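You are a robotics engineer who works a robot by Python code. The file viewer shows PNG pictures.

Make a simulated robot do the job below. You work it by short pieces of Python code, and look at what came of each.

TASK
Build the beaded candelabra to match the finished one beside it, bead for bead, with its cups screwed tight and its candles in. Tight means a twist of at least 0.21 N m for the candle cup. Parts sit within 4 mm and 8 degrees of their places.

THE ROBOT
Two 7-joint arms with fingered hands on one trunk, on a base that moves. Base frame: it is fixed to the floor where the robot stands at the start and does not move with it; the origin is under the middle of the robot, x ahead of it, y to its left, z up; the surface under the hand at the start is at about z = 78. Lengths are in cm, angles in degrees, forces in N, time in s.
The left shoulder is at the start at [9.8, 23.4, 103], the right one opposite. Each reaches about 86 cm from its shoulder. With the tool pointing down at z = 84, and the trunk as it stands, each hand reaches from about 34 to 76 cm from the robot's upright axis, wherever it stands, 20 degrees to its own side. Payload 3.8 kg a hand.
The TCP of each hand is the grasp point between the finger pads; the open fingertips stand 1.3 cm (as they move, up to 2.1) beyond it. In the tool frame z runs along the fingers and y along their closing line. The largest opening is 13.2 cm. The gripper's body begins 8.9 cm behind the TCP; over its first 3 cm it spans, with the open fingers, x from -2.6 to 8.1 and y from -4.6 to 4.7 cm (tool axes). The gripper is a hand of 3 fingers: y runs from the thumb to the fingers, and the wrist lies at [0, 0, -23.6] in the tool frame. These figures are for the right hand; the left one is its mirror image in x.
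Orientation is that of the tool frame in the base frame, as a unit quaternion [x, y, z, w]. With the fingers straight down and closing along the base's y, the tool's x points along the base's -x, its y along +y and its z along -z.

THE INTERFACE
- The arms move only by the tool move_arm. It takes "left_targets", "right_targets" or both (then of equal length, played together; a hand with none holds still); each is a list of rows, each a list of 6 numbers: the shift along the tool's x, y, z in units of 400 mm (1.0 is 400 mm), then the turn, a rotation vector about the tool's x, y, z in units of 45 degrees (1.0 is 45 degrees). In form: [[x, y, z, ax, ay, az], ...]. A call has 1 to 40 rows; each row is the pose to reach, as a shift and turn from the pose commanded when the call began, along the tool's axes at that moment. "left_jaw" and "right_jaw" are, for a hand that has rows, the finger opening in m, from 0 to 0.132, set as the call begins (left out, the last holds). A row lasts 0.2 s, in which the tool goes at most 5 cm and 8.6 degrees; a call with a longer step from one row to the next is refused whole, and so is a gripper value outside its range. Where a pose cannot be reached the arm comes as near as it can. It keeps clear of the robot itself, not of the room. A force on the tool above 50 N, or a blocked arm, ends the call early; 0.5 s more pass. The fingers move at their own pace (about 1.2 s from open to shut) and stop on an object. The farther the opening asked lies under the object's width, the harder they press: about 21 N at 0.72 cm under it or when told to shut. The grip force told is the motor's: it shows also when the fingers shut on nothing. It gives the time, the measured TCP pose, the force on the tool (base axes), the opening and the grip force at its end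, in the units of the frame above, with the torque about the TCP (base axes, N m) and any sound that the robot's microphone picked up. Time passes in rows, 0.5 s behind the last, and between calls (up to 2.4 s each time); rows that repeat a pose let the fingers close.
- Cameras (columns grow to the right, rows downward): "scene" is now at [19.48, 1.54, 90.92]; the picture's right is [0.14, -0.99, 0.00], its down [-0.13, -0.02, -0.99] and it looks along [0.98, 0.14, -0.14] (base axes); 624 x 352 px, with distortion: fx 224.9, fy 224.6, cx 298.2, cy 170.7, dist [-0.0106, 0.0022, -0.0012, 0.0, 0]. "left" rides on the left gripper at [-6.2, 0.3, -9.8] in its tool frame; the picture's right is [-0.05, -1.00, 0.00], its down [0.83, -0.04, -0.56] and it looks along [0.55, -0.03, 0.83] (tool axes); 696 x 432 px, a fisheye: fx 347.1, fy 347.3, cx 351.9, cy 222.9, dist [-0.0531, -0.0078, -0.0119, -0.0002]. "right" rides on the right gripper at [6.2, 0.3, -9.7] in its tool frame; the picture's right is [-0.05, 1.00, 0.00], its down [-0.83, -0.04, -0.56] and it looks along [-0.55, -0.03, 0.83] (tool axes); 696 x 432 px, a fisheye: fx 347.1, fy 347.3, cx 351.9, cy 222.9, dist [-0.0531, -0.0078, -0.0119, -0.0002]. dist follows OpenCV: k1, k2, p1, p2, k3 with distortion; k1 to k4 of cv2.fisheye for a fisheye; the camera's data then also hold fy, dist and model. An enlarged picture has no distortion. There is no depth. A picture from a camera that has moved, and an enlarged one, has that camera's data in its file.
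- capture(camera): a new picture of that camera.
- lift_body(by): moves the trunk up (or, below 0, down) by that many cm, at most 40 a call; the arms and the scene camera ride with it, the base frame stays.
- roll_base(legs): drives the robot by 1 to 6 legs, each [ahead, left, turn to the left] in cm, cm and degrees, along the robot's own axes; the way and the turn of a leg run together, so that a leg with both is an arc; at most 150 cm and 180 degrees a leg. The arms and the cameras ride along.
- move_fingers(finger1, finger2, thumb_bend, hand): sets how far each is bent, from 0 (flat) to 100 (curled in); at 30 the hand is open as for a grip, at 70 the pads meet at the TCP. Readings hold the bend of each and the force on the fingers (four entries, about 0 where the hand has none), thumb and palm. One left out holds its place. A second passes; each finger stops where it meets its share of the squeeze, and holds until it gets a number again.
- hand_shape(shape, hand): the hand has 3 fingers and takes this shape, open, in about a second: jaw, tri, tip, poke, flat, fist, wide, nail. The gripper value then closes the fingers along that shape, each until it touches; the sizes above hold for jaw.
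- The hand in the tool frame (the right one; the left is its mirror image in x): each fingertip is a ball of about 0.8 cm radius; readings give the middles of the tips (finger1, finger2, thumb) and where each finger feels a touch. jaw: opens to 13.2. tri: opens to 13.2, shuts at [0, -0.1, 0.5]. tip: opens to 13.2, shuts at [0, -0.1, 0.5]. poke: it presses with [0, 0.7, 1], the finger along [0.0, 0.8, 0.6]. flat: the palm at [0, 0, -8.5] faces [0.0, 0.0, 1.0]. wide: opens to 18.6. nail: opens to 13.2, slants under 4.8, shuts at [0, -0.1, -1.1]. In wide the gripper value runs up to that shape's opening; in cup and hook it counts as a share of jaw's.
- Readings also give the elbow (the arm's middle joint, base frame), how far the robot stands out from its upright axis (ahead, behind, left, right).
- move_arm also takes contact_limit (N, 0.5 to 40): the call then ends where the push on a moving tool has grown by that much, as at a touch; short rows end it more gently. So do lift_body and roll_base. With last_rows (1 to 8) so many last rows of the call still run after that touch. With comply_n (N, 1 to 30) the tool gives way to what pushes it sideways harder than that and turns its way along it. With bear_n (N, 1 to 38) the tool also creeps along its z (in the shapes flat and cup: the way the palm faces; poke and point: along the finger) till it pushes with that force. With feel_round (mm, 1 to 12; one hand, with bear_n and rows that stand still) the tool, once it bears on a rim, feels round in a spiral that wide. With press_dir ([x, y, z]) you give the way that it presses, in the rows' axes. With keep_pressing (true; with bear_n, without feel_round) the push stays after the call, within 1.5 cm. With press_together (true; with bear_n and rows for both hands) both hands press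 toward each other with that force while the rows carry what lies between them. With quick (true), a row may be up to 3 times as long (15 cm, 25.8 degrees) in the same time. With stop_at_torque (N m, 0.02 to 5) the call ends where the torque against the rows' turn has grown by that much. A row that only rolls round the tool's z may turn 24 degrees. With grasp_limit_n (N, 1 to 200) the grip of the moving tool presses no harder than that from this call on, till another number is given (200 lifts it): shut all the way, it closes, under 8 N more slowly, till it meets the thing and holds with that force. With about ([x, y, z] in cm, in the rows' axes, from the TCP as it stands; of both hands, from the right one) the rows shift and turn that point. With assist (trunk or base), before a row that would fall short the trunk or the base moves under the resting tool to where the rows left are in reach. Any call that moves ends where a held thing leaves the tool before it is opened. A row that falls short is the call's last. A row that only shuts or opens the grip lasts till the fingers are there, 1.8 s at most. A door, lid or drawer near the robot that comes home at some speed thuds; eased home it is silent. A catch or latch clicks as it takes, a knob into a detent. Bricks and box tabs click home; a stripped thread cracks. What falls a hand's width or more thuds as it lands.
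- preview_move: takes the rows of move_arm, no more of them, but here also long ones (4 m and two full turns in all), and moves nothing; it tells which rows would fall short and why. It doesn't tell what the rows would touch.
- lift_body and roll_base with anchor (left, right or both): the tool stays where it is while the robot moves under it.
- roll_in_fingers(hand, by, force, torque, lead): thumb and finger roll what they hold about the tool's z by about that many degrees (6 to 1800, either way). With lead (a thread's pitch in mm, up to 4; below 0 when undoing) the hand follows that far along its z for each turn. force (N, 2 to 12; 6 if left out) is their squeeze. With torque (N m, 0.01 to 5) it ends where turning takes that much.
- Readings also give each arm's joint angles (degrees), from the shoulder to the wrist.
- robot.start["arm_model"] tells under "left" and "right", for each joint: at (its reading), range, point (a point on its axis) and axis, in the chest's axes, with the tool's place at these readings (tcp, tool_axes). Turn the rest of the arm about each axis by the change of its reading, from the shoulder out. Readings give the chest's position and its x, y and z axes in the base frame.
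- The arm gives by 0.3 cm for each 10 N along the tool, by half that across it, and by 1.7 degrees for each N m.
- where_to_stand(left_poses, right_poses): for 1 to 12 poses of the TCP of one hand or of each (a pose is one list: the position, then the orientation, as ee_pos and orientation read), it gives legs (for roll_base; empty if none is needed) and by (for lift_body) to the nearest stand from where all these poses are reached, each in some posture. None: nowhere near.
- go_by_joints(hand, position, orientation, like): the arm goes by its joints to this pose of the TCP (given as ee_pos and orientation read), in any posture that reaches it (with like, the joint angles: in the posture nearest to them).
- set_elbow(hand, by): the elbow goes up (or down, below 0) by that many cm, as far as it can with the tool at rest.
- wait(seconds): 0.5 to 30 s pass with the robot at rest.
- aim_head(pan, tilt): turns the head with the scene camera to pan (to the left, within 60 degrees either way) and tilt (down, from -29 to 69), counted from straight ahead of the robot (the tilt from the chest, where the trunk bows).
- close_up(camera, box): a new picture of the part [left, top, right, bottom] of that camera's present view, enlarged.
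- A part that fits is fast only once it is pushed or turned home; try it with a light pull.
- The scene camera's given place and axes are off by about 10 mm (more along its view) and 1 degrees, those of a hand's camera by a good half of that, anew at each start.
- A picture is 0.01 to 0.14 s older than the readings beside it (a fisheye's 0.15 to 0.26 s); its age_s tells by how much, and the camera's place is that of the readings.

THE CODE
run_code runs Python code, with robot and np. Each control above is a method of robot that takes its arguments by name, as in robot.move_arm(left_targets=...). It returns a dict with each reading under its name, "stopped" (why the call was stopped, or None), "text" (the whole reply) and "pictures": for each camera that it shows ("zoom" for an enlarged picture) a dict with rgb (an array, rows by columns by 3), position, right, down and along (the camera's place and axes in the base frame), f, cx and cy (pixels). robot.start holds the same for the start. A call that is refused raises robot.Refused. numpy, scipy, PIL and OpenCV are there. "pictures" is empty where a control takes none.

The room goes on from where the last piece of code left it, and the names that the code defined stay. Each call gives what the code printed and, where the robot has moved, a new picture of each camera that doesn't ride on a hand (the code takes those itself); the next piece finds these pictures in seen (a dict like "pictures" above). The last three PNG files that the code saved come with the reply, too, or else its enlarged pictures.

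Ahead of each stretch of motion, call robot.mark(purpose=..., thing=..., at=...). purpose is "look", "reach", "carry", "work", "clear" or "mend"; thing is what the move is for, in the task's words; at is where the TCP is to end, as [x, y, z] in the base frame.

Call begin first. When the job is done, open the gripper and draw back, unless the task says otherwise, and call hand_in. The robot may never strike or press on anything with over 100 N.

Request:
begin()

```text
The code runs in /workdir/runs/start0.
t: 0.0
left_ee_pos: [44.6, 36.74, 102.16]
left_orientation: [0.0, 1.0, 0.001, 0.0]
left_force: [0.9, 0.5, 0.7]
left_torque: [0.02, -0.02, -0.01]
left_width: 13.18
left_gripper_force: 0.0
left_shape: jaw
left_bend: [30.0, 30.0, 30.0]
left_finger forces: [0.1, 0.0, 0.0, 0.0, 0.0, 0.0]
left_fingertips: [[-1.22, 7.43, 0.53], [1.23, 7.39, 0.53], [-0.04, -7.5, 0.4]]
left_joint angles: [118.3, 97.0, -53.5, 102.3, -68.2, 115.2, -49.6]
left_elbow: [22.75, 51.83, 111.84]
right_ee_pos: [37.08, -2.23, 99.6]
right_orientation: [0.0, 1.0, 0.001, 0.0]
right_force: [1.2, 0.1, 0.2]
right_torque: [0.0, -0.05, 0.02]
right_width: 13.19
right_gripper_force: 0.1
right_shape: jaw
right_bend: [30.0, 30.0, 30.0]
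right_finger forces: [0.1, 0.0, 0.0, 0.0, 0.1, 0.1]
right_fingertips: [[1.19, 7.38, 0.47], [-1.17, 7.42, 0.54], [0.04, -7.54, 0.53]]
right_joint angles: [125.1, 41.5, -46.3, 111.4, 111.3, -115.2, 14.7]
right_elbow: [41.12, -28.44, 109.58]
trunk travel left (down, up): [-32.5, 15.7]
robot x, y, heading: [-0.01, -0.01, 0.0]
stands out: [53.2, 28.3, 58.5, 35.2]
chest position: [5.13, 0.03, 102.53]
chest axes: [[0.8578, 0.0, -0.514], [0.0, 1.0, 0.0], [0.514, 0.0, 0.8578]]
head pan, tilt: [8.2, 7.8]
at 0 s; pictures: scene
```

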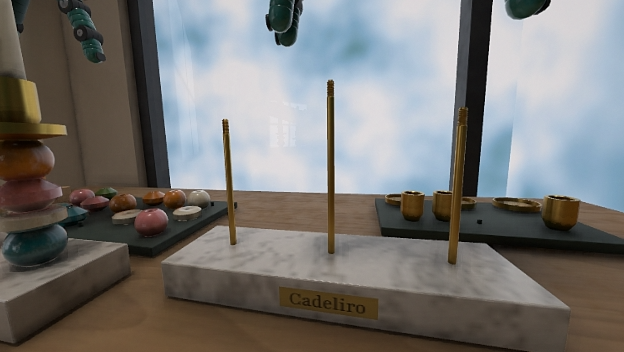

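```python
from PIL import Image
import json
print({k:(v if k not in('pictures','arm_model','text') else '...') for k,v in robot.start.items()})
print(robot.start['arm_model'])
pics={}
for c in ['scene','left','right']:
    r=robot.capture(camera=c)
    p=r['pictures'][c]; pics[c]=p
    print(c,{k:v for k,v in p.items() if k!='rgb'})
    Image.fromarray(p['rgb']).resize((p['rgb'].shape[1]*2,p['rgb'].shape[0]*2),Image.LANCZOS).save(f'{c}0.png')
```

```text
{'stopped': None, 'text': '...', 't': 0.0, 'left_ee_pos': [44.6, 36.74, 102.16], 'left_orientation': [0.0, 1.0, 0.001, 0.0], 'left_force': [0.9, 0.5, 0.7], 'left_torque': [0.02, -0.02, -0.01], 'left_width': 13.18, 'left_gripper_force': 0.0, 'left_shape': 'jaw', 'left_bend': [30.0, 30.0, 30.0], 'left_finger forces': [0.1, 0.0, 0.0, 0.0, 0.0, 0.0], 'left_fingertips': [[-1.22, 7.43, 0.53], [1.23, 7.39, 0.53], [-0.04, -7.5, 0.4]], 'left_joint angles': [118.3, 97.0, -53.5, 102.3, -68.2, 115.2, -49.6], 'left_elbow': [22.75, 51.83, 111.84], 'right_ee_pos': [37.08, -2.23, 99.6], 'right_orientation': [0.0, 1.0, 0.001, 0.0], 'right_force': [1.2, 0.1, 0.2], 'right_torque': [0.0, -0.05, 0.02], 'right_width': 13.19, 'right_gripper_force': 0.1, 'right_shape': 'jaw', 'right_bend': [30.0, 30.0, 30.0], 'right_finger forces': [0.1, 0.0, 0.0, 0.0, 0.1, 0.1], 'right_fingertips': [[1.19, 7.38, 0.47], [-1.17, 7.42, 0.54], [0.04, -7.54, 0.53]], 'right_joint angles': [125.1, 41.5, -46.3, 111.4, 111.3, -115.2, 14.7], 'right_elbow': [41.12, -28.44, 109.58], 'trunk travel left (down, up)': [-32.5, 15.7], 'robot x, y, heading': [-0.01, -0.01, 0.0], 'stands out': [53.2, 28.3, 58.5, 35.2], 'chest position': [5.13, 0.03, 102.53], 'chest axes': [[0.8578, 0.0, -0.514], [0.0, 1.0, 0.0], [0.514, 0.0, 0.8578]], 'head pan, tilt': [8.2, 7.8], 'pictures': '...',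 'arm_model': '...'}
{'left': {'at': [118.28, 97.03, -53.51, 102.25, -68.19, 115.16, -49.59], 'range': [[-66.0, 170.0], [-23.0, 147.0], [-147.0, 147.0], [2.0, 144.0], [-164.0, 164.0], [-115.0, 115.0], [-172.0, 172.0]], 'point': [[2.0, 17.39, 0.0], [3.8, 23.4, 2.87], [5.3, 32.26, 6.46], [10.03, 51.74, 17.24], [14.29, 48.55, 25.67], [21.83, 36.69, 40.23], [24.66, 36.69, 35.51]], 'axis': [[0.0, -0.9553, -0.2955], [-0.4738, -0.2603, 0.8413], [-0.1553, -0.9157, -0.3707], [0.8964, 0.0271, -0.4424], [-0.3727, 0.5862, -0.7193], [0.5557, 0.7618, 0.3329], [-0.5141, 0.0003, 0.8577]], 'slides': [False, False, False, False, False, False, False], 'tcp': [33.98, 36.68, 19.96], 'tool_axes': [[-0.8577, -0.0006, -0.5141], [-0.0004, 1.0, -0.0006], [0.5141, -0.0003, -0.8577]]}, 'right': {'at': [125.09, 41.55, -46.28, 111.41, 111.29, -115.16, 14.68], 'range': [[-66.0, 170.0], [-23.0, 147.0], [-147.0, 147.0], [2.0, 144.0], [-164.0, 164.0], [-115.0, 115.0], [-172.0, 172.0]], 'point': [[2.0, -17.39, 0.0], [3.67, -23.34, 3.07], [10.88, -25.66, 9.09], [27.25, -28.55, 24.64], [25.18, -19.96, 29.25], [16.78, -2.24, 34.26], [19.61, -2.24, 29.54]], 'axis': [[0.0, -0.9553, 0.2955], [0.5749, -0.2418, -0.7817], [0.7454, -0.2393, 0.6222], [-0.6488, -0.4752, 0.5944], [-0.4149, 0.8756, 0.2472], [0.83, 0.2529, 0.4972], [0.5139, 0.0001, -0.8579]], 'slides': [False, False, False, False, False, False, False], 'tcp': [28.93, -2.24, 13.98], 'tool_axes': [[-0.8579, 0.0004, -0.5139], [0.0003, 1.0, 0.0003], [0.5139, 0.0001, -0.8579]]}}
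scene {'position': array([19.48,  1.54, 90.92]), 'right': array([ 0.1429, -0.9897,  0.    ]), 'down': array([-0.1343, -0.0194, -0.9908]), 'along': array([ 0.9806,  0.1415, -0.1357]), 'f': 224.9, 'cx': 298.2, 'cy': 170.7, 'fy': 224.6, 'dist': array([-0.0106,  0.0022, -0.0012,  0.    ,  0.    ]), 'model': 'radial', 'age_s': 0.031}
left {'position': array([ 50.78,  36.96, 111.86]), 'right': array([ 5.280e-02, -9.986e-01, -3.000e-04]), 'down': array([-0.8302, -0.0441,  0.5556]), 'along': array([-0.5548, -0.0291, -0.8315]), 'f': 347.1, 'cx': 351.9, 'cy': 222.9, 'fy': 347.3, 'dist': array([-0.0531, -0.0078, -0.0119, -0.0002]), 'model': 'fisheye', 'age_s': 0.218}
right {'position': array([ 30.89,  -1.94, 109.27]), 'right': array([0.0529, 0.9986, 0.0014]), 'down': array([ 0.831 , -0.0448,  0.5544]), 'along': array([ 0.5536, -0.0282, -0.8322]), 'f': 347.1, 'cx': 351.9, 'cy': 222.9, 'fy': 347.3, 'dist': array([-0.0531, -0.0078, -0.0119, -0.0002]), 'model': 'fisheye', 'age_s': 0.198}
at 0 s; pictures: scene0.png, left0.png, right0.png
```

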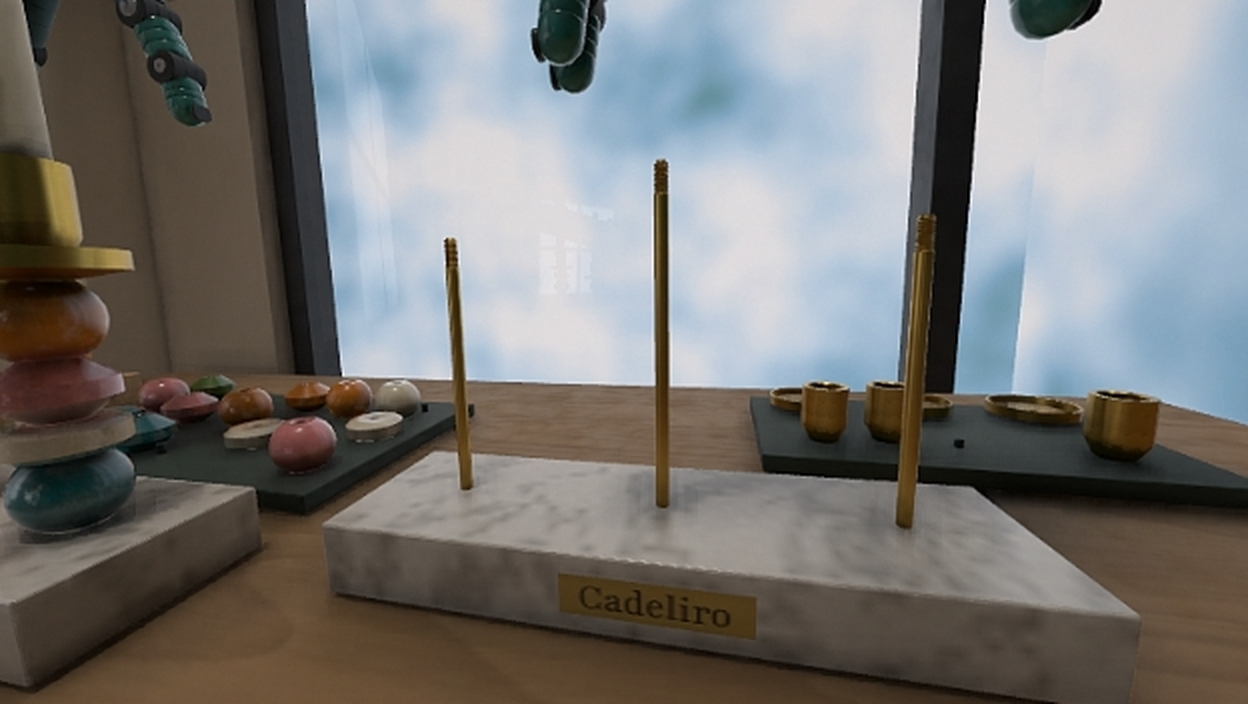

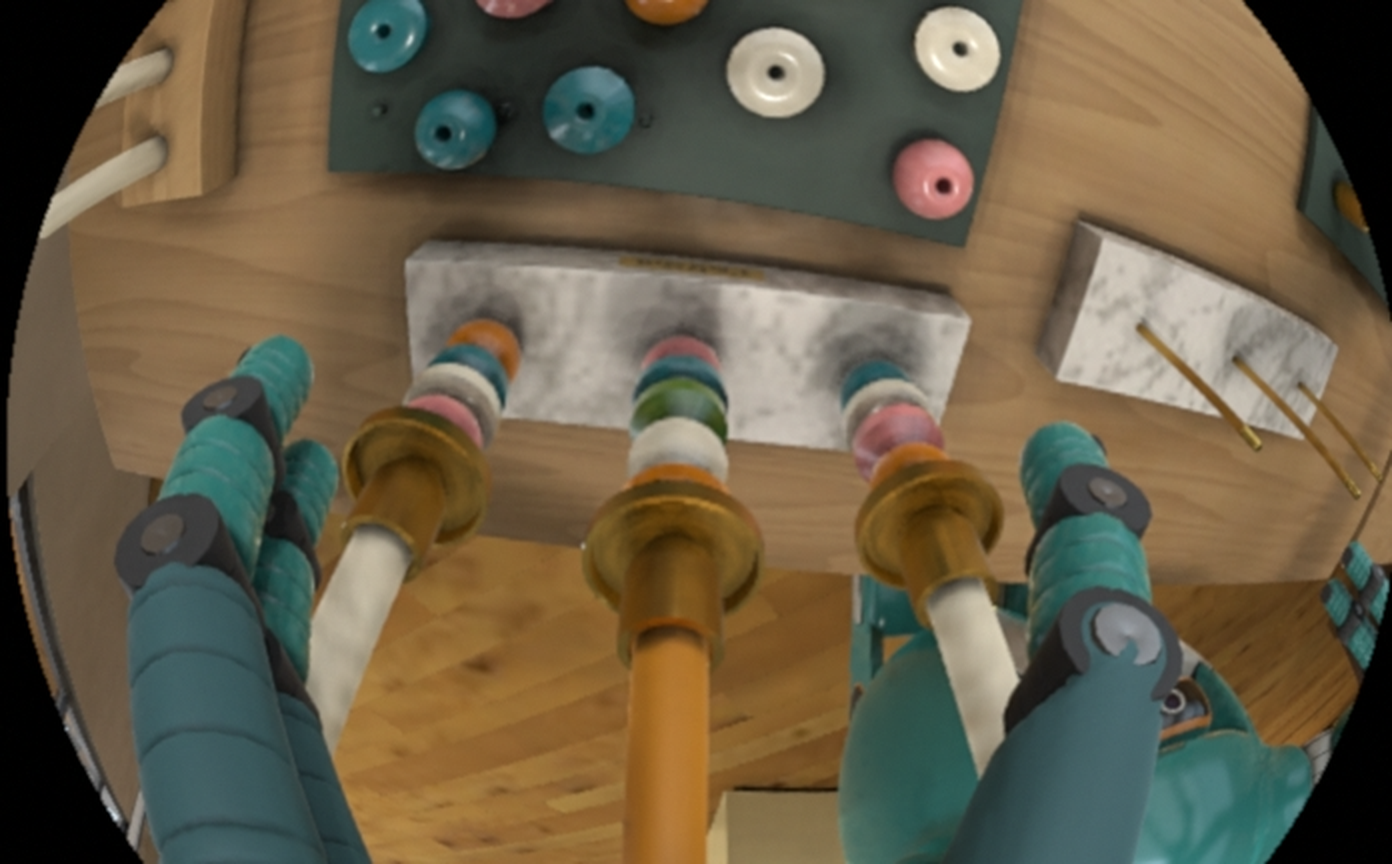

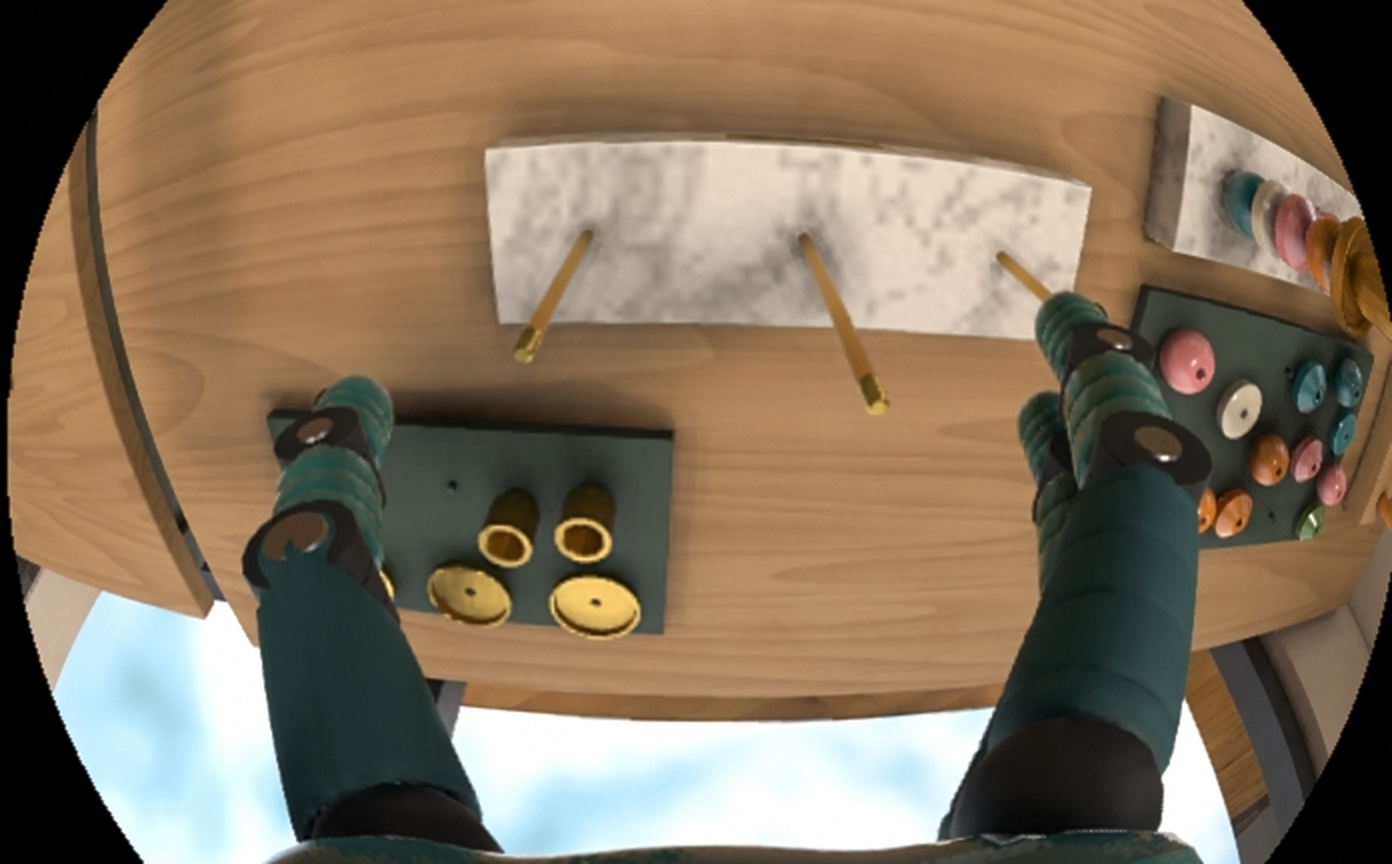

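```python
import cv2
from scipy.spatial.transform import Rotation as Rot
np.set_printoptions(precision=2,suppress=True,linewidth=150)
def ray(p,uv):
    uv=np.array(uv,float).reshape(-1,1,2)
    fy=p.get('fy',p['f'])
    K=np.array([[p['f'],0,p['cx']],[0,fy,p['cy']],[0,0,1.]])
    m=p.get('model')
    if m=='fisheye':
        x=(uv[:,0,0]-p['cx'])/p['f']; y=(uv[:,0,1]-p['cy'])/fy
        td=np.hypot(x,y); th=td.copy(); k=p['dist']
        for _ in range(30):
            f_=th*(1+k[0]*th**2+k[1]*th**4+k[2]*th**6+k[3]*th**8)-td
            d_=1+3*k[0]*th**2+5*k[1]*th**4+7*k[2]*th**6+9*k[3]*th**8
            th=th-f_/d_
        s=np.sin(th)/np.maximum(td,1e-9)
        d=np.stack([x*s,y*s,np.cos(th)],1)
    else:
        dist=np.array(p['dist'],float) if p.get('dist') is not None else np.zeros(5)
        n=cv2.undistortPoints(uv,K,dist).reshape(-1,2)
        d=np.c_[n,np.ones(len(n))]
    R=np.stack([p['right'],p['down'],p['along']],1)
    d=d@R.T
    return d/np.linalg.norm(d,axis=1,keepdims=True)
def proj(p,X):
    X=np.array(X,float).reshape(-1,3)
    R=np.stack([p['right'],p['down'],p['along']],1)
    c=(X-p['position'])@R
    fy=p.get('fy',p['f'])
    if p.get('model')=='fisheye':
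        r=np.hypot(c[:,0],c[:,1]); th=np.arctan2(r,c[:,2]); k=p['dist']
        td=th*(1+k[0]*th**2+k[1]*th**4+k[2]*th**6+k[3]*th**8)
        s=td/np.maximum(r,1e-9)
        return np.c_[p['cx']+p['f']*c[:,0]*s,p['cy']+fy*c[:,1]*s]
    K=np.array([[p['f'],0,p['cx']],[0,fy,p['cy']],[0,0,1.]])
    dist=np.array(p['dist'],float) if p.get('dist') is not None else np.zeros(5)
    return cv2.projectPoints(c,np.zeros(3),np.zeros(3),K,dist)[0].reshape(-1,2)
def onz(p,uv,z):
    d=ray(p,uv); t=(z-p['position'][2])/d[:,2]
    return p['position']+d*t[:,None]
def tri(obs):
    A=np.zeros((3,3));b=np.zeros(3)
    for p,uv in obs:
        d=ray(p,uv)[0]; M=np.eye(3)-np.outer(d,d); A+=M; b+=M@p['position']
    X=np.linalg.solve(A,b)
    return X,[np.round(proj(p,X)[0]-np.array(uv),1) for p,uv in obs]
def save(p,name,s=2):
    im=Image.fromarray(p['rgb'])
    if s!=1: im=im.resize((int(im.width*s),int(im.height*s)),Image.LANCZOS)
    im.save(name)
def cap(c): return robot.capture(camera=c)['pictures'][c]
def zoom(c,box): return robot.close_up(camera=c,box=[int(b) for b in box])['pictures']['zoom']
z0a=zoom('scene',[200,60,500,280])
print({k:(v if k!='rgb' else v.shape) for k,v in z0a.items()})
z0b=zoom('scene',[40,160,250,280])
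z0c=zoom('scene',[370,160,624,280])
save(z0a,'a.png',1);save(z0b,'b.png',1);save(z0c,'c.png',1)
robot.mark(purpose='look',thing='finished candelabra',at=robot.start['left_ee_pos'])
r=robot.aim_head(pan=55,tilt=0)
print(r['text'])
```

```text
{'position': array([19.48,  1.54, 90.92]), 'right': array([ 0.14, -0.99,  0.  ]), 'down': array([-0.13, -0.02, -0.99]), 'along': array([ 0.98,  0.14, -0.14]), 'f': 354.4, 'cx': 229.1, 'cy': 175.5, 'age_s': 0.031, 'rgb': (350, 624, 3)}
t: 1.3
left_ee_pos: [44.6, 36.74, 102.16]
left_orientation: [0.0, 1.0, 0.001, 0.0]
left_force: [0.2, -1.1, -0.6]
left_torque: [0.02, 0.0, -0.02]
left_width: 13.18
left_gripper_force: 0.2
left_shape: jaw
left_bend: [30.0, 30.0, 30.0]
left_finger forces: [0.0, 0.0, 0.1, 0.0, 0.0, 0.0]
left_fingertips: [[-1.22, 7.43, 0.53], [1.23, 7.39, 0.53], [-0.04, -7.5, 0.4]]
left_joint angles: [118.3, 97.0, -53.5, 102.3, -68.2, 115.2, -49.6]
left_elbow: [22.75, 51.83, 111.84]
right_ee_pos: [37.08, -2.23, 99.6]
right_orientation: [0.0, 1.0, 0.001, 0.0]
right_force: [-0.9, -0.1, 0.2]
right_torque: [-0.02, -0.03, 0.0]
right_width: 13.19
right_gripper_force: 0.0
right_shape: jaw
right_bend: [30.0, 30.0, 30.0]
right_finger forces: [0.0, 0.0, 0.0, 0.0, 0.0, 0.0]
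right_fingertips: [[1.19, 7.38, 0.47], [-1.17, 7.42, 0.54], [0.04, -7.54, 0.53]]
right_joint angles: [125.1, 41.6, -46.3, 111.4, 111.3, -115.2, 14.7]
right_elbow: [41.12, -28.44, 109.58]
trunk travel left (down, up): [-32.5, 15.7]
robot x, y, heading: [-0.01, -0.01, 0.0]
stands out: [53.2, 28.3, 58.5, 35.2]
chest position: [5.13, 0.03, 102.53]
chest axes: [[0.8578, 0.0, -0.5141], [0.0, 1.0, 0.0], [0.5141, 0.0, 0.8578]]
head pan, tilt: [34.4, -0.1]
cut short: leg 1
at 1 s; pictures: scene, a.png, b.png, c.png
```

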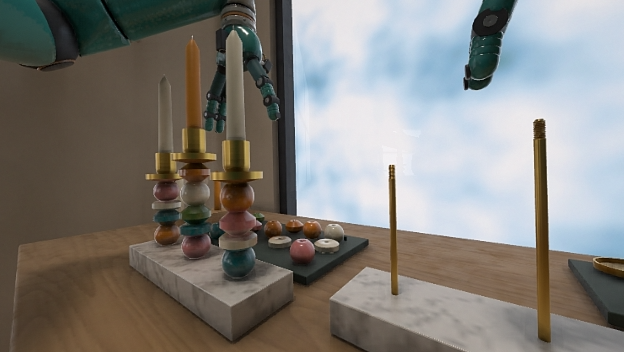

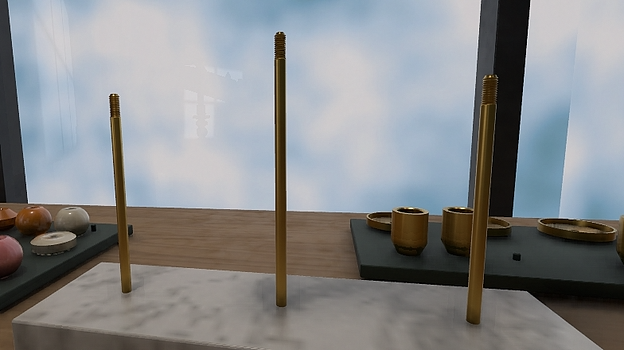

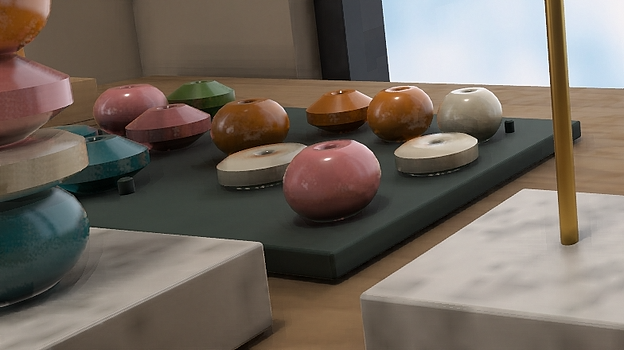

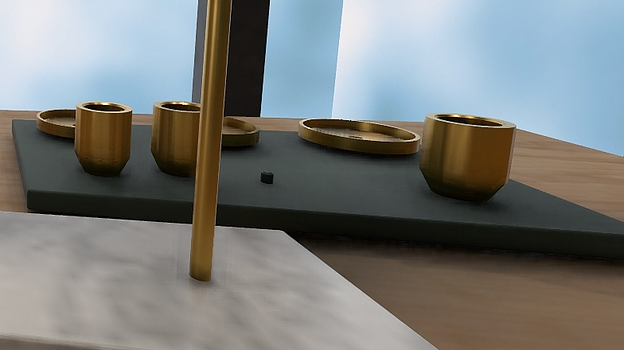

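```python
s1=cap('scene'); print({k:v for k,v in s1.items() if k!='rgb'})
z1=zoom('scene',[130,130,300,300]); save(z1,'a.png',2)
z2=zoom('scene',[130,20,300,190]); save(z2,'b.png',2)
z3=zoom('scene',[140,170,230,260]); save(z3,'c.png',2)
print(z1['rgb'].shape)
```

```text
{'position': array([17.51,  5.93, 92.38]), 'right': array([ 0.56, -0.83,  0.  ]), 'down': array([ 0.,  0., -1.]), 'along': array([0.83, 0.56, 0.  ]), 'f': 224.9, 'cx': 298.2, 'cy': 170.7, 'fy': 224.6, 'dist': array([-0.01,  0.  , -0.  ,  0.  ,  0.  ]), 'model': 'radial', 'age_s': 0.035}
(350, 624, 3)
at 1 s; pictures: a.png, b.png, c.png
```

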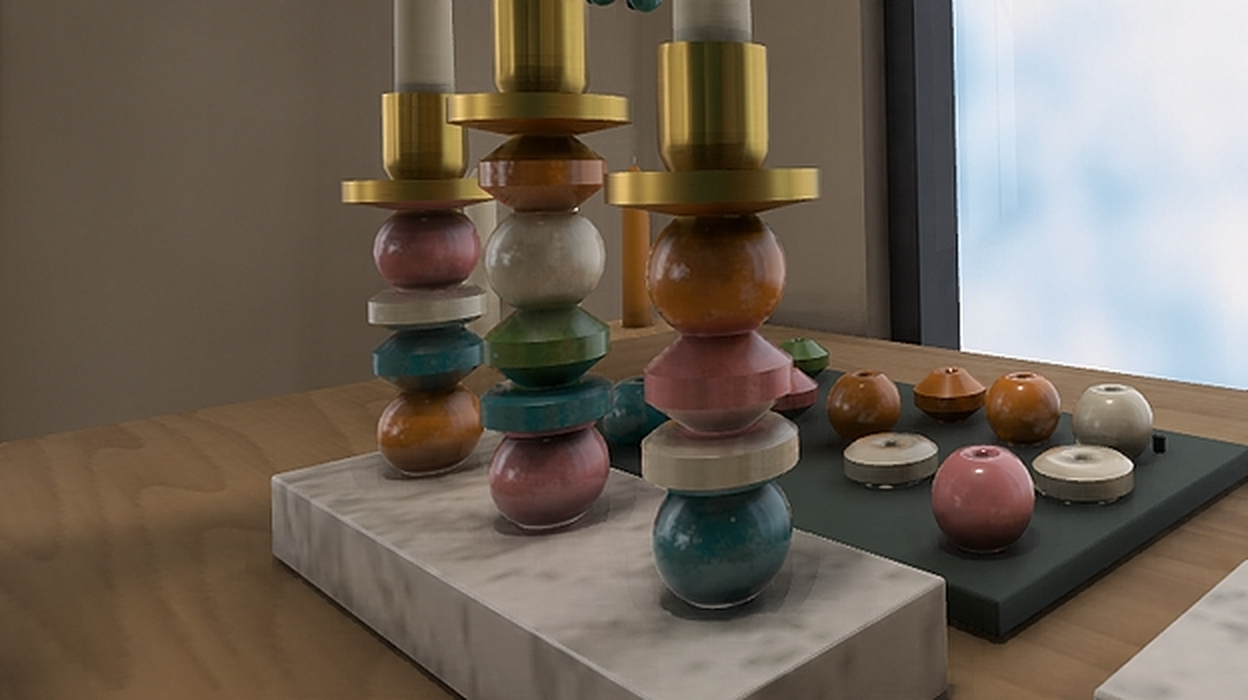

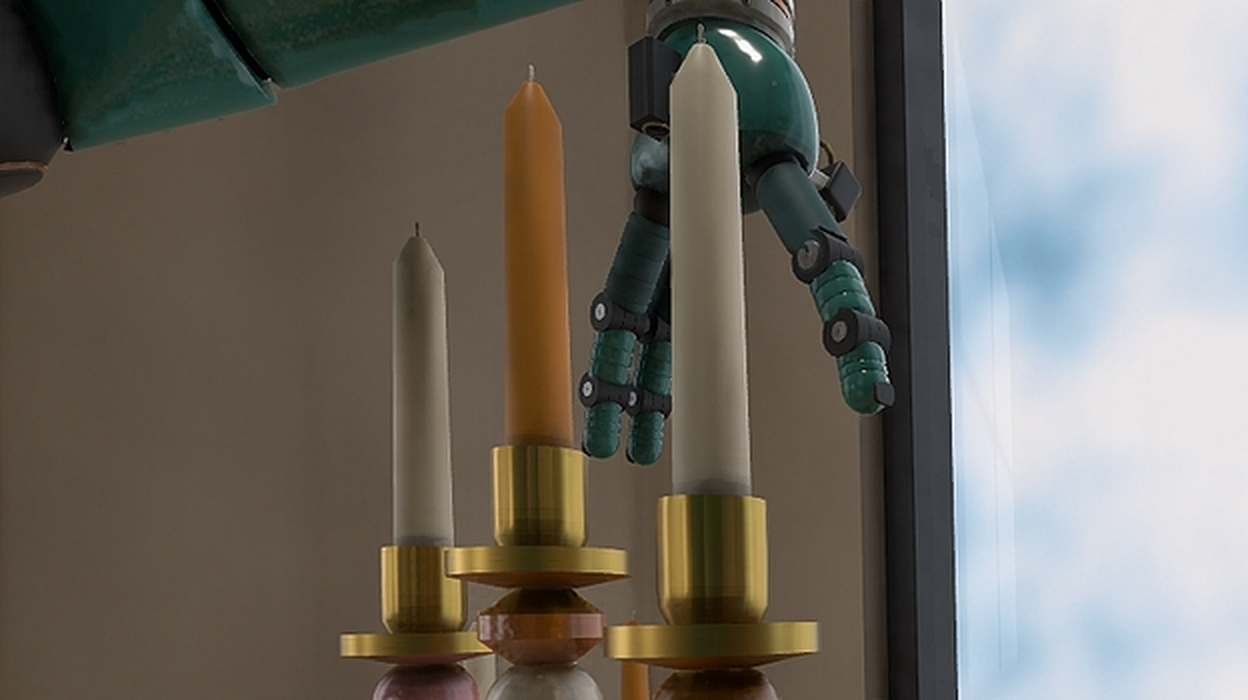

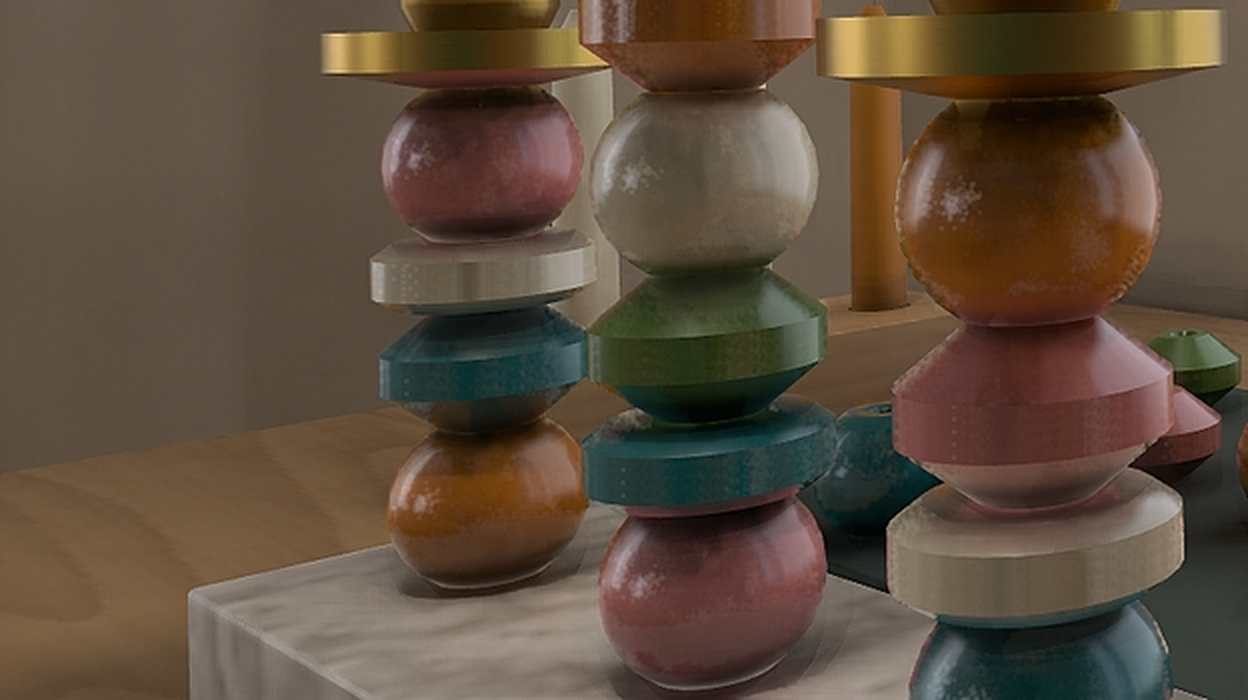

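```python
zl1=zoom('left',[150,0,530,140]); save(zl1,'a.png',2)
zl2=zoom('left',[500,90,696,260]); save(zl2,'b.png',2)
zr1=zoom('right',[550,130,696,290]); save(zr1,'c.png',2)
for z in (zl1,zl2,zr1): print({k:(v if k!='rgb' else v.shape) for k,v in z.items()})
```

```text
{'position': array([ 50.78,  36.96, 111.86]), 'right': array([ 0.05, -1.  , -0.  ]), 'down': array([-0.83, -0.04,  0.56]), 'along': array([-0.55, -0.03, -0.83]), 'f': 431.8, 'cx': 380.1, 'cy': 610.3, 'age_s': 0.222, 'rgb': (696, 696, 3)}
{'position': array([ 50.78,  36.96, 111.86]), 'right': array([ 0.05, -1.  , -0.  ]), 'down': array([-0.83, -0.04,  0.56]), 'along': array([-0.55, -0.03, -0.83]), 'f': 295.1, 'cx': 63.0, 'cy': 632.7, 'age_s': 0.222, 'rgb': (696, 696, 3)}
{'position': array([ 30.89,  -1.94, 109.27]), 'right': array([0.05, 1.  , 0.  ]), 'down': array([ 0.83, -0.04,  0.55]), 'along': array([ 0.55, -0.03, -0.83]), 'f': 162.3, 'cx': 347.9, 'cy': 347.9, 'age_s': 0.202, 'rgb': (696, 696, 3)}
at 1 s; pictures: a.png, b.png, c.png
```

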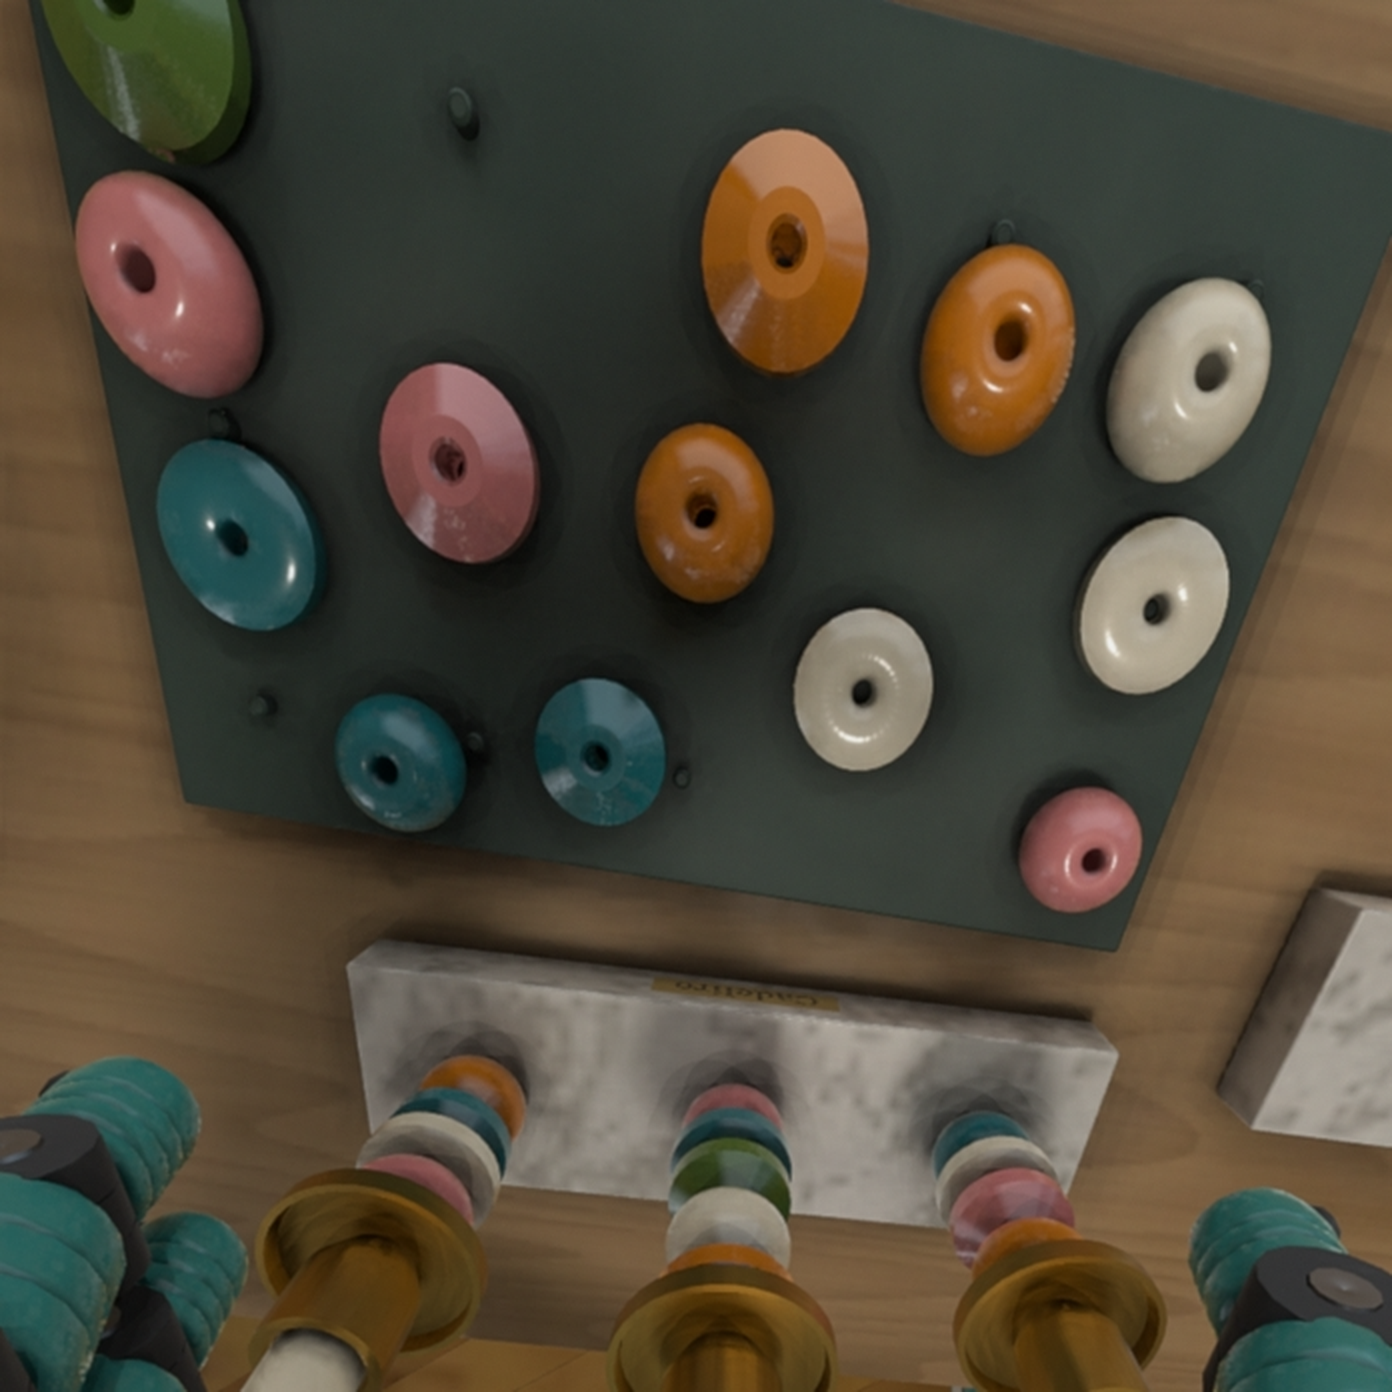

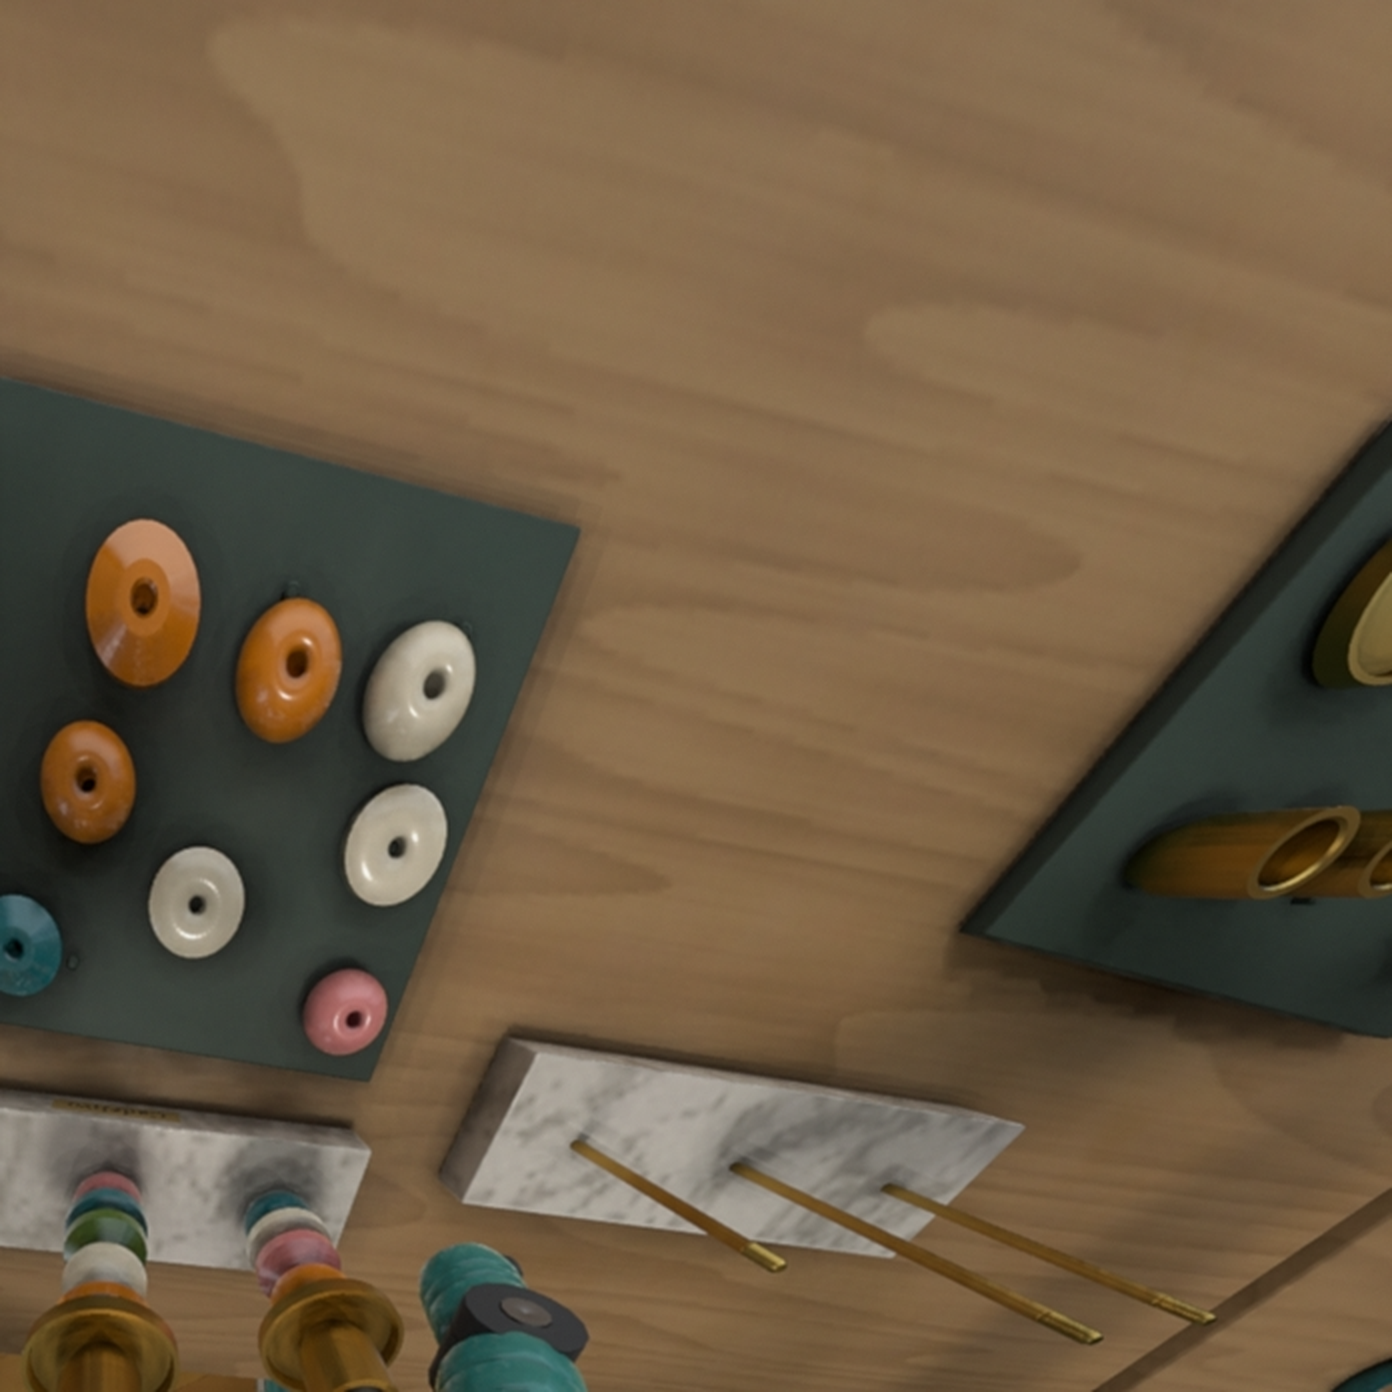

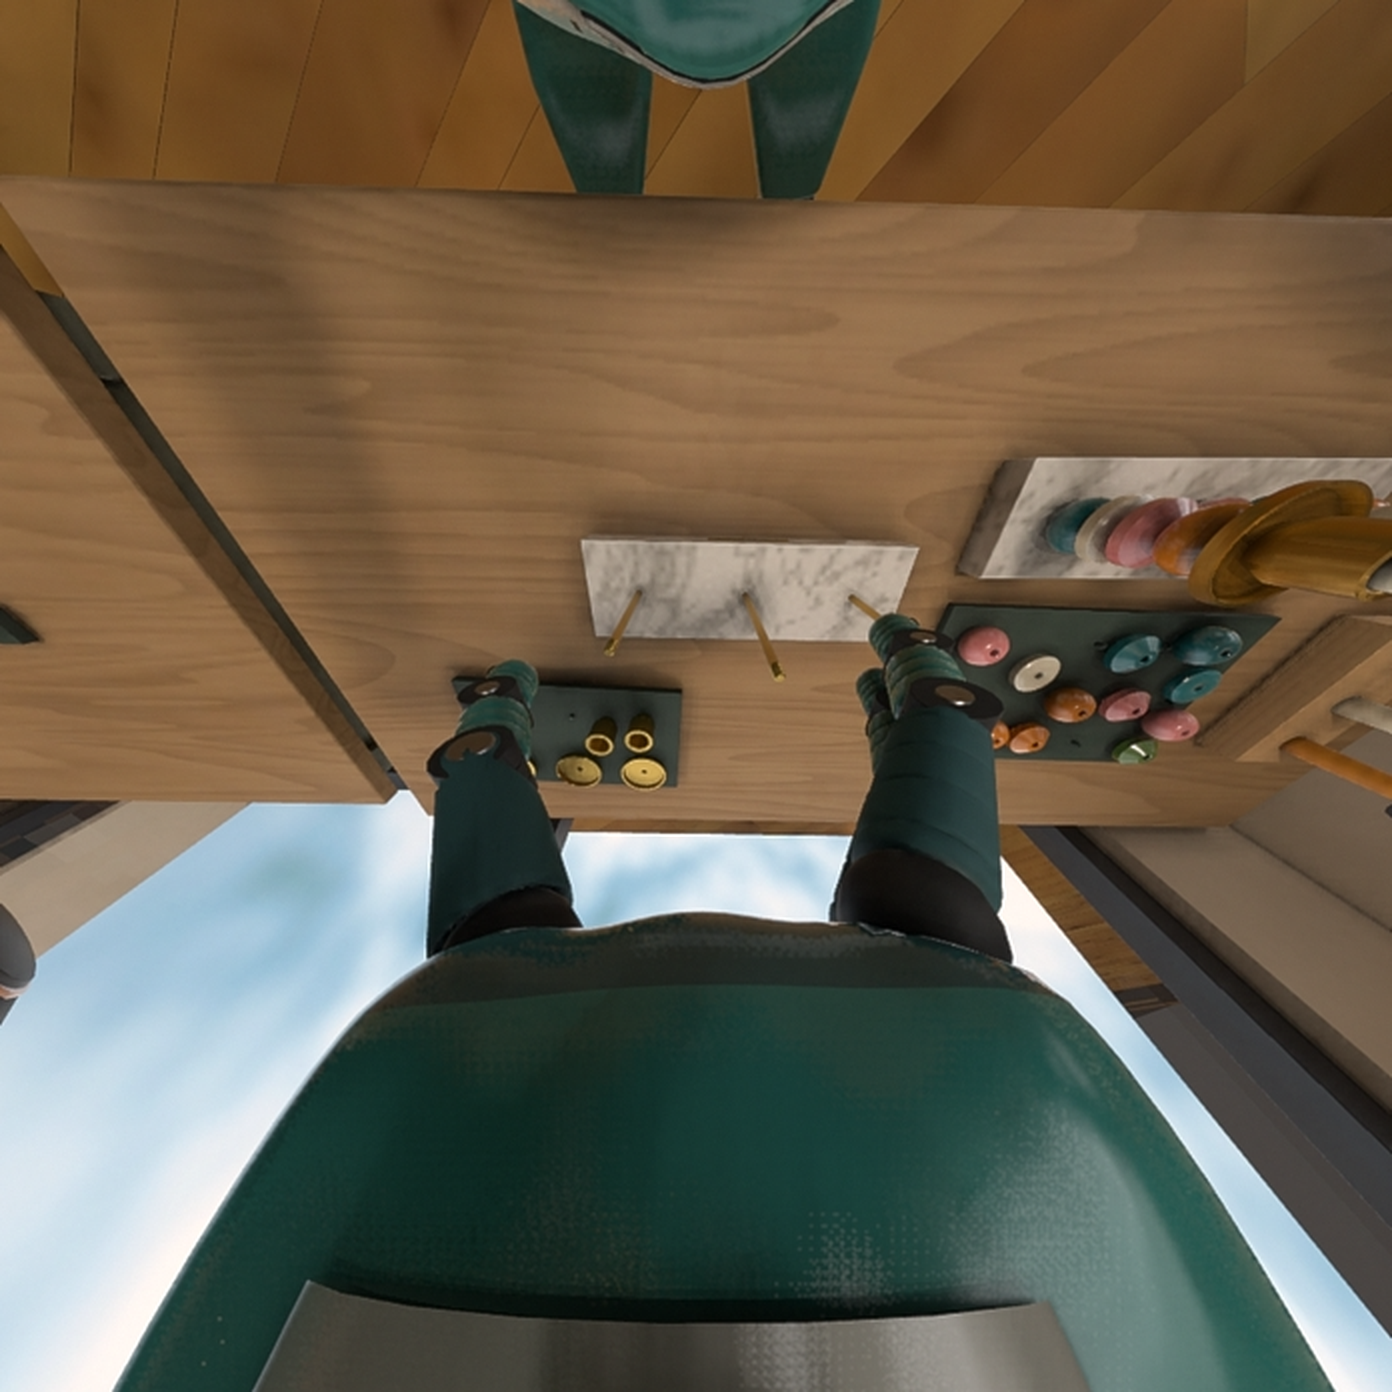

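```python
h=lambda u,v,s=2:((u+.5)/s-.5,(v+.5)/s-.5)
R0=pics['right'];L0=pics['left'];S0=pics['scene']
O={
'tipL':[(z0a,(114,94)),(zl2,h(780,1265)),(s1,(392,165))],
'tipM':[(z0a,(280,32)),(zl2,h(1095,1337)),(R0,h(877,405)),(s1,(539,120))],
'tipR':[(z0a,(490,75)),(zl2,h(1208,1318)),(R0,h(525,353))],
'botL':[(z0a,(126,291)),(zl2,h(578,1145)),(R0,h(1001,257)),(s1,(395,293))],
'botM':[(z0a,(281,304)),(zl2,h(738,1167)),(R0,h(803,238)),(s1,(544,338))],
'botR':[(z0a,(473,321)),(zl2,h(889,1189)),(R0,h(588,235))],
'pinkB':[(zl1,h(1094,860)),(z1,h(984,453)),(R0,h(1200,374))],
'cdiscB':[(zl1,h(1156,609)),(z1,h(1083,457))],
'cdiscA':[(zl1,h(863,692)),(z1,h(890,444)),(R0,h(1243,412))],
'cball':[(zl1,h(1212,371)),(z1,h(1112,388))],
'oballB':[(zl1,h(1010,340)),(z1,h(1024,376))],
'obic':[(zl1,h(787,243)),(z1,h(953,370))],
'oballA':[(zl1,h(703,511)),(z1,h(866,374))],
'gbic':[(zl1,h(115,0)),(z1,h(803,340))],
'matc':[(zl1,h(1117,950)),(z1,h(998,604)),(R0,h(1147,287))],
'cup1':[(z0c,(104,106)),(R0,h(583,540))],
'cup2':[(z0c,(180,105)),(R0,h(506,545))],
}
for k,o in O.items():
    X,e=tri(o); print(k,X,e)
for n,uv in dict(pinkA=(137,270),tball=(384,769)).items(): print(n,onz(zl1,h(*uv),81.4))
for n,uv in dict(tbic=(597,757),pbic=(450,462)).items(): print(n,onz(zl1,h(*uv),81.0))
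print('tdisc',onz(zl1,h(233,538),80.2))
print('model corners',onz(zl1,[h(348,966),h(1117,1053)],80.6))
for n,uv in dict(a=(700,25),b=(531,66),c=(417,222)).items():
    d=ray(z2,h(*uv))[0]; 
    for x in (35,36,37): print(n,z2['position']+d*(x-z2['position'][0])/d[0])
zl3=zoom('left',[40,10,120,110]); save(zl3,'a.png',2)
zr2=zoom('right',[200,220,340,330]); save(zr2,'b.png',2)
```

```text
tipL [39.32 10.79 92.81] [array([ 5.8, -0. ]), array([1.3, 1.6]), array([-4. ,  1.4])]
tipM [38.77  1.48 95.76] [array([3.8, 0.1]), array([2.9, 0.7]), array([-3.1, -3.2]), array([-8.5,  0.8])]
tipR [38.11 -7.49 93.23] [array([-14.4,   2.4]), array([1.1, 0.3]), array([-9.1, -3.6])]
botL [39.77 10.89 80.83] [array([ 3.4, -4.2]), array([ 4.2, -2.3]), array([-2.4, -4.2]), array([-7.3, -0.1])]
botM [38.92  1.38 81.07] [array([-0.8, -4. ]), array([ 4.4, -1.1]), array([-5.3, -4.5]), array([-12.8,  -1.2])]
botR [38.13 -7.69 81.21] [array([-15.3,  -4.2]), array([ 2.2, -1.3]), array([-6.3, -5.2])]
pinkB [45.82 25.23 81.68] [array([ 8.9, -5.2]), array([-7.9,  1. ]), array([-0.2, -0.4])]
cdiscB [52.6  24.53 79.79] [array([10. , -5.6]), array([-6.3,  2.1])]
cdiscA [49.98 33.18 79.58] [array([ 7.8, -5.1]), array([-6.8,  1.4]), array([-0.,  1.])]
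cball [57.41 25.37 81.67] [array([11.1, -6.9]), array([-4.9,  2. ])]
oballB [57.79 30.58 81.55] [array([11. , -8.8]), array([-5.3,  1.5])]
obic [59.38 36.26 80.91] [array([ 10.7, -11.2]), array([-5.5,  1. ])]
oballA [54.13 38.21 81.49] [array([ 9.2, -9.4]), array([-6.1,  0.3])]
gbic [62.51 51.33 80.69] [array([ 10.9, -19. ]), array([-6.3, -0.5])]
matc [42.07 22.22 78.33] [array([ 7.8, -4.5]), array([-9.,  1.]), array([-0.1, -0.6])]
cup1 [53.15 -9.71 83.46] [array([-10.6,  -1.3]), array([-5.5, -1.5])]
cup2 [ 53.22 -13.84  83.63] [array([-12.4,  -1. ]), array([-5.6, -1.8])]
pinkA [[57.56 52.59 81.4 ]]
tball [[46.89 48.62 81.4 ]]
tbic [[47.54 41.98 81.  ]]
pbic [[54.43 45.58 81.  ]]
tdisc [[52.51 52.3  80.2 ]]
model corners [[40.27 51.44 80.6 ]
 [38.43 22.57 80.6 ]]
a [ 35.    27.2  109.57]
a [ 36.    28.42 110.55]
a [ 37.    29.63 111.53]
b [ 35.    35.93 111.37]
b [ 36.    37.64 112.45]
b [ 37.    39.36 113.54]
c [ 35.   43.9 108. ]
c [ 36.    46.07 108.89]
c [ 37.    48.24 109.78]
at 1 s; pictures: a.png, b.png
```

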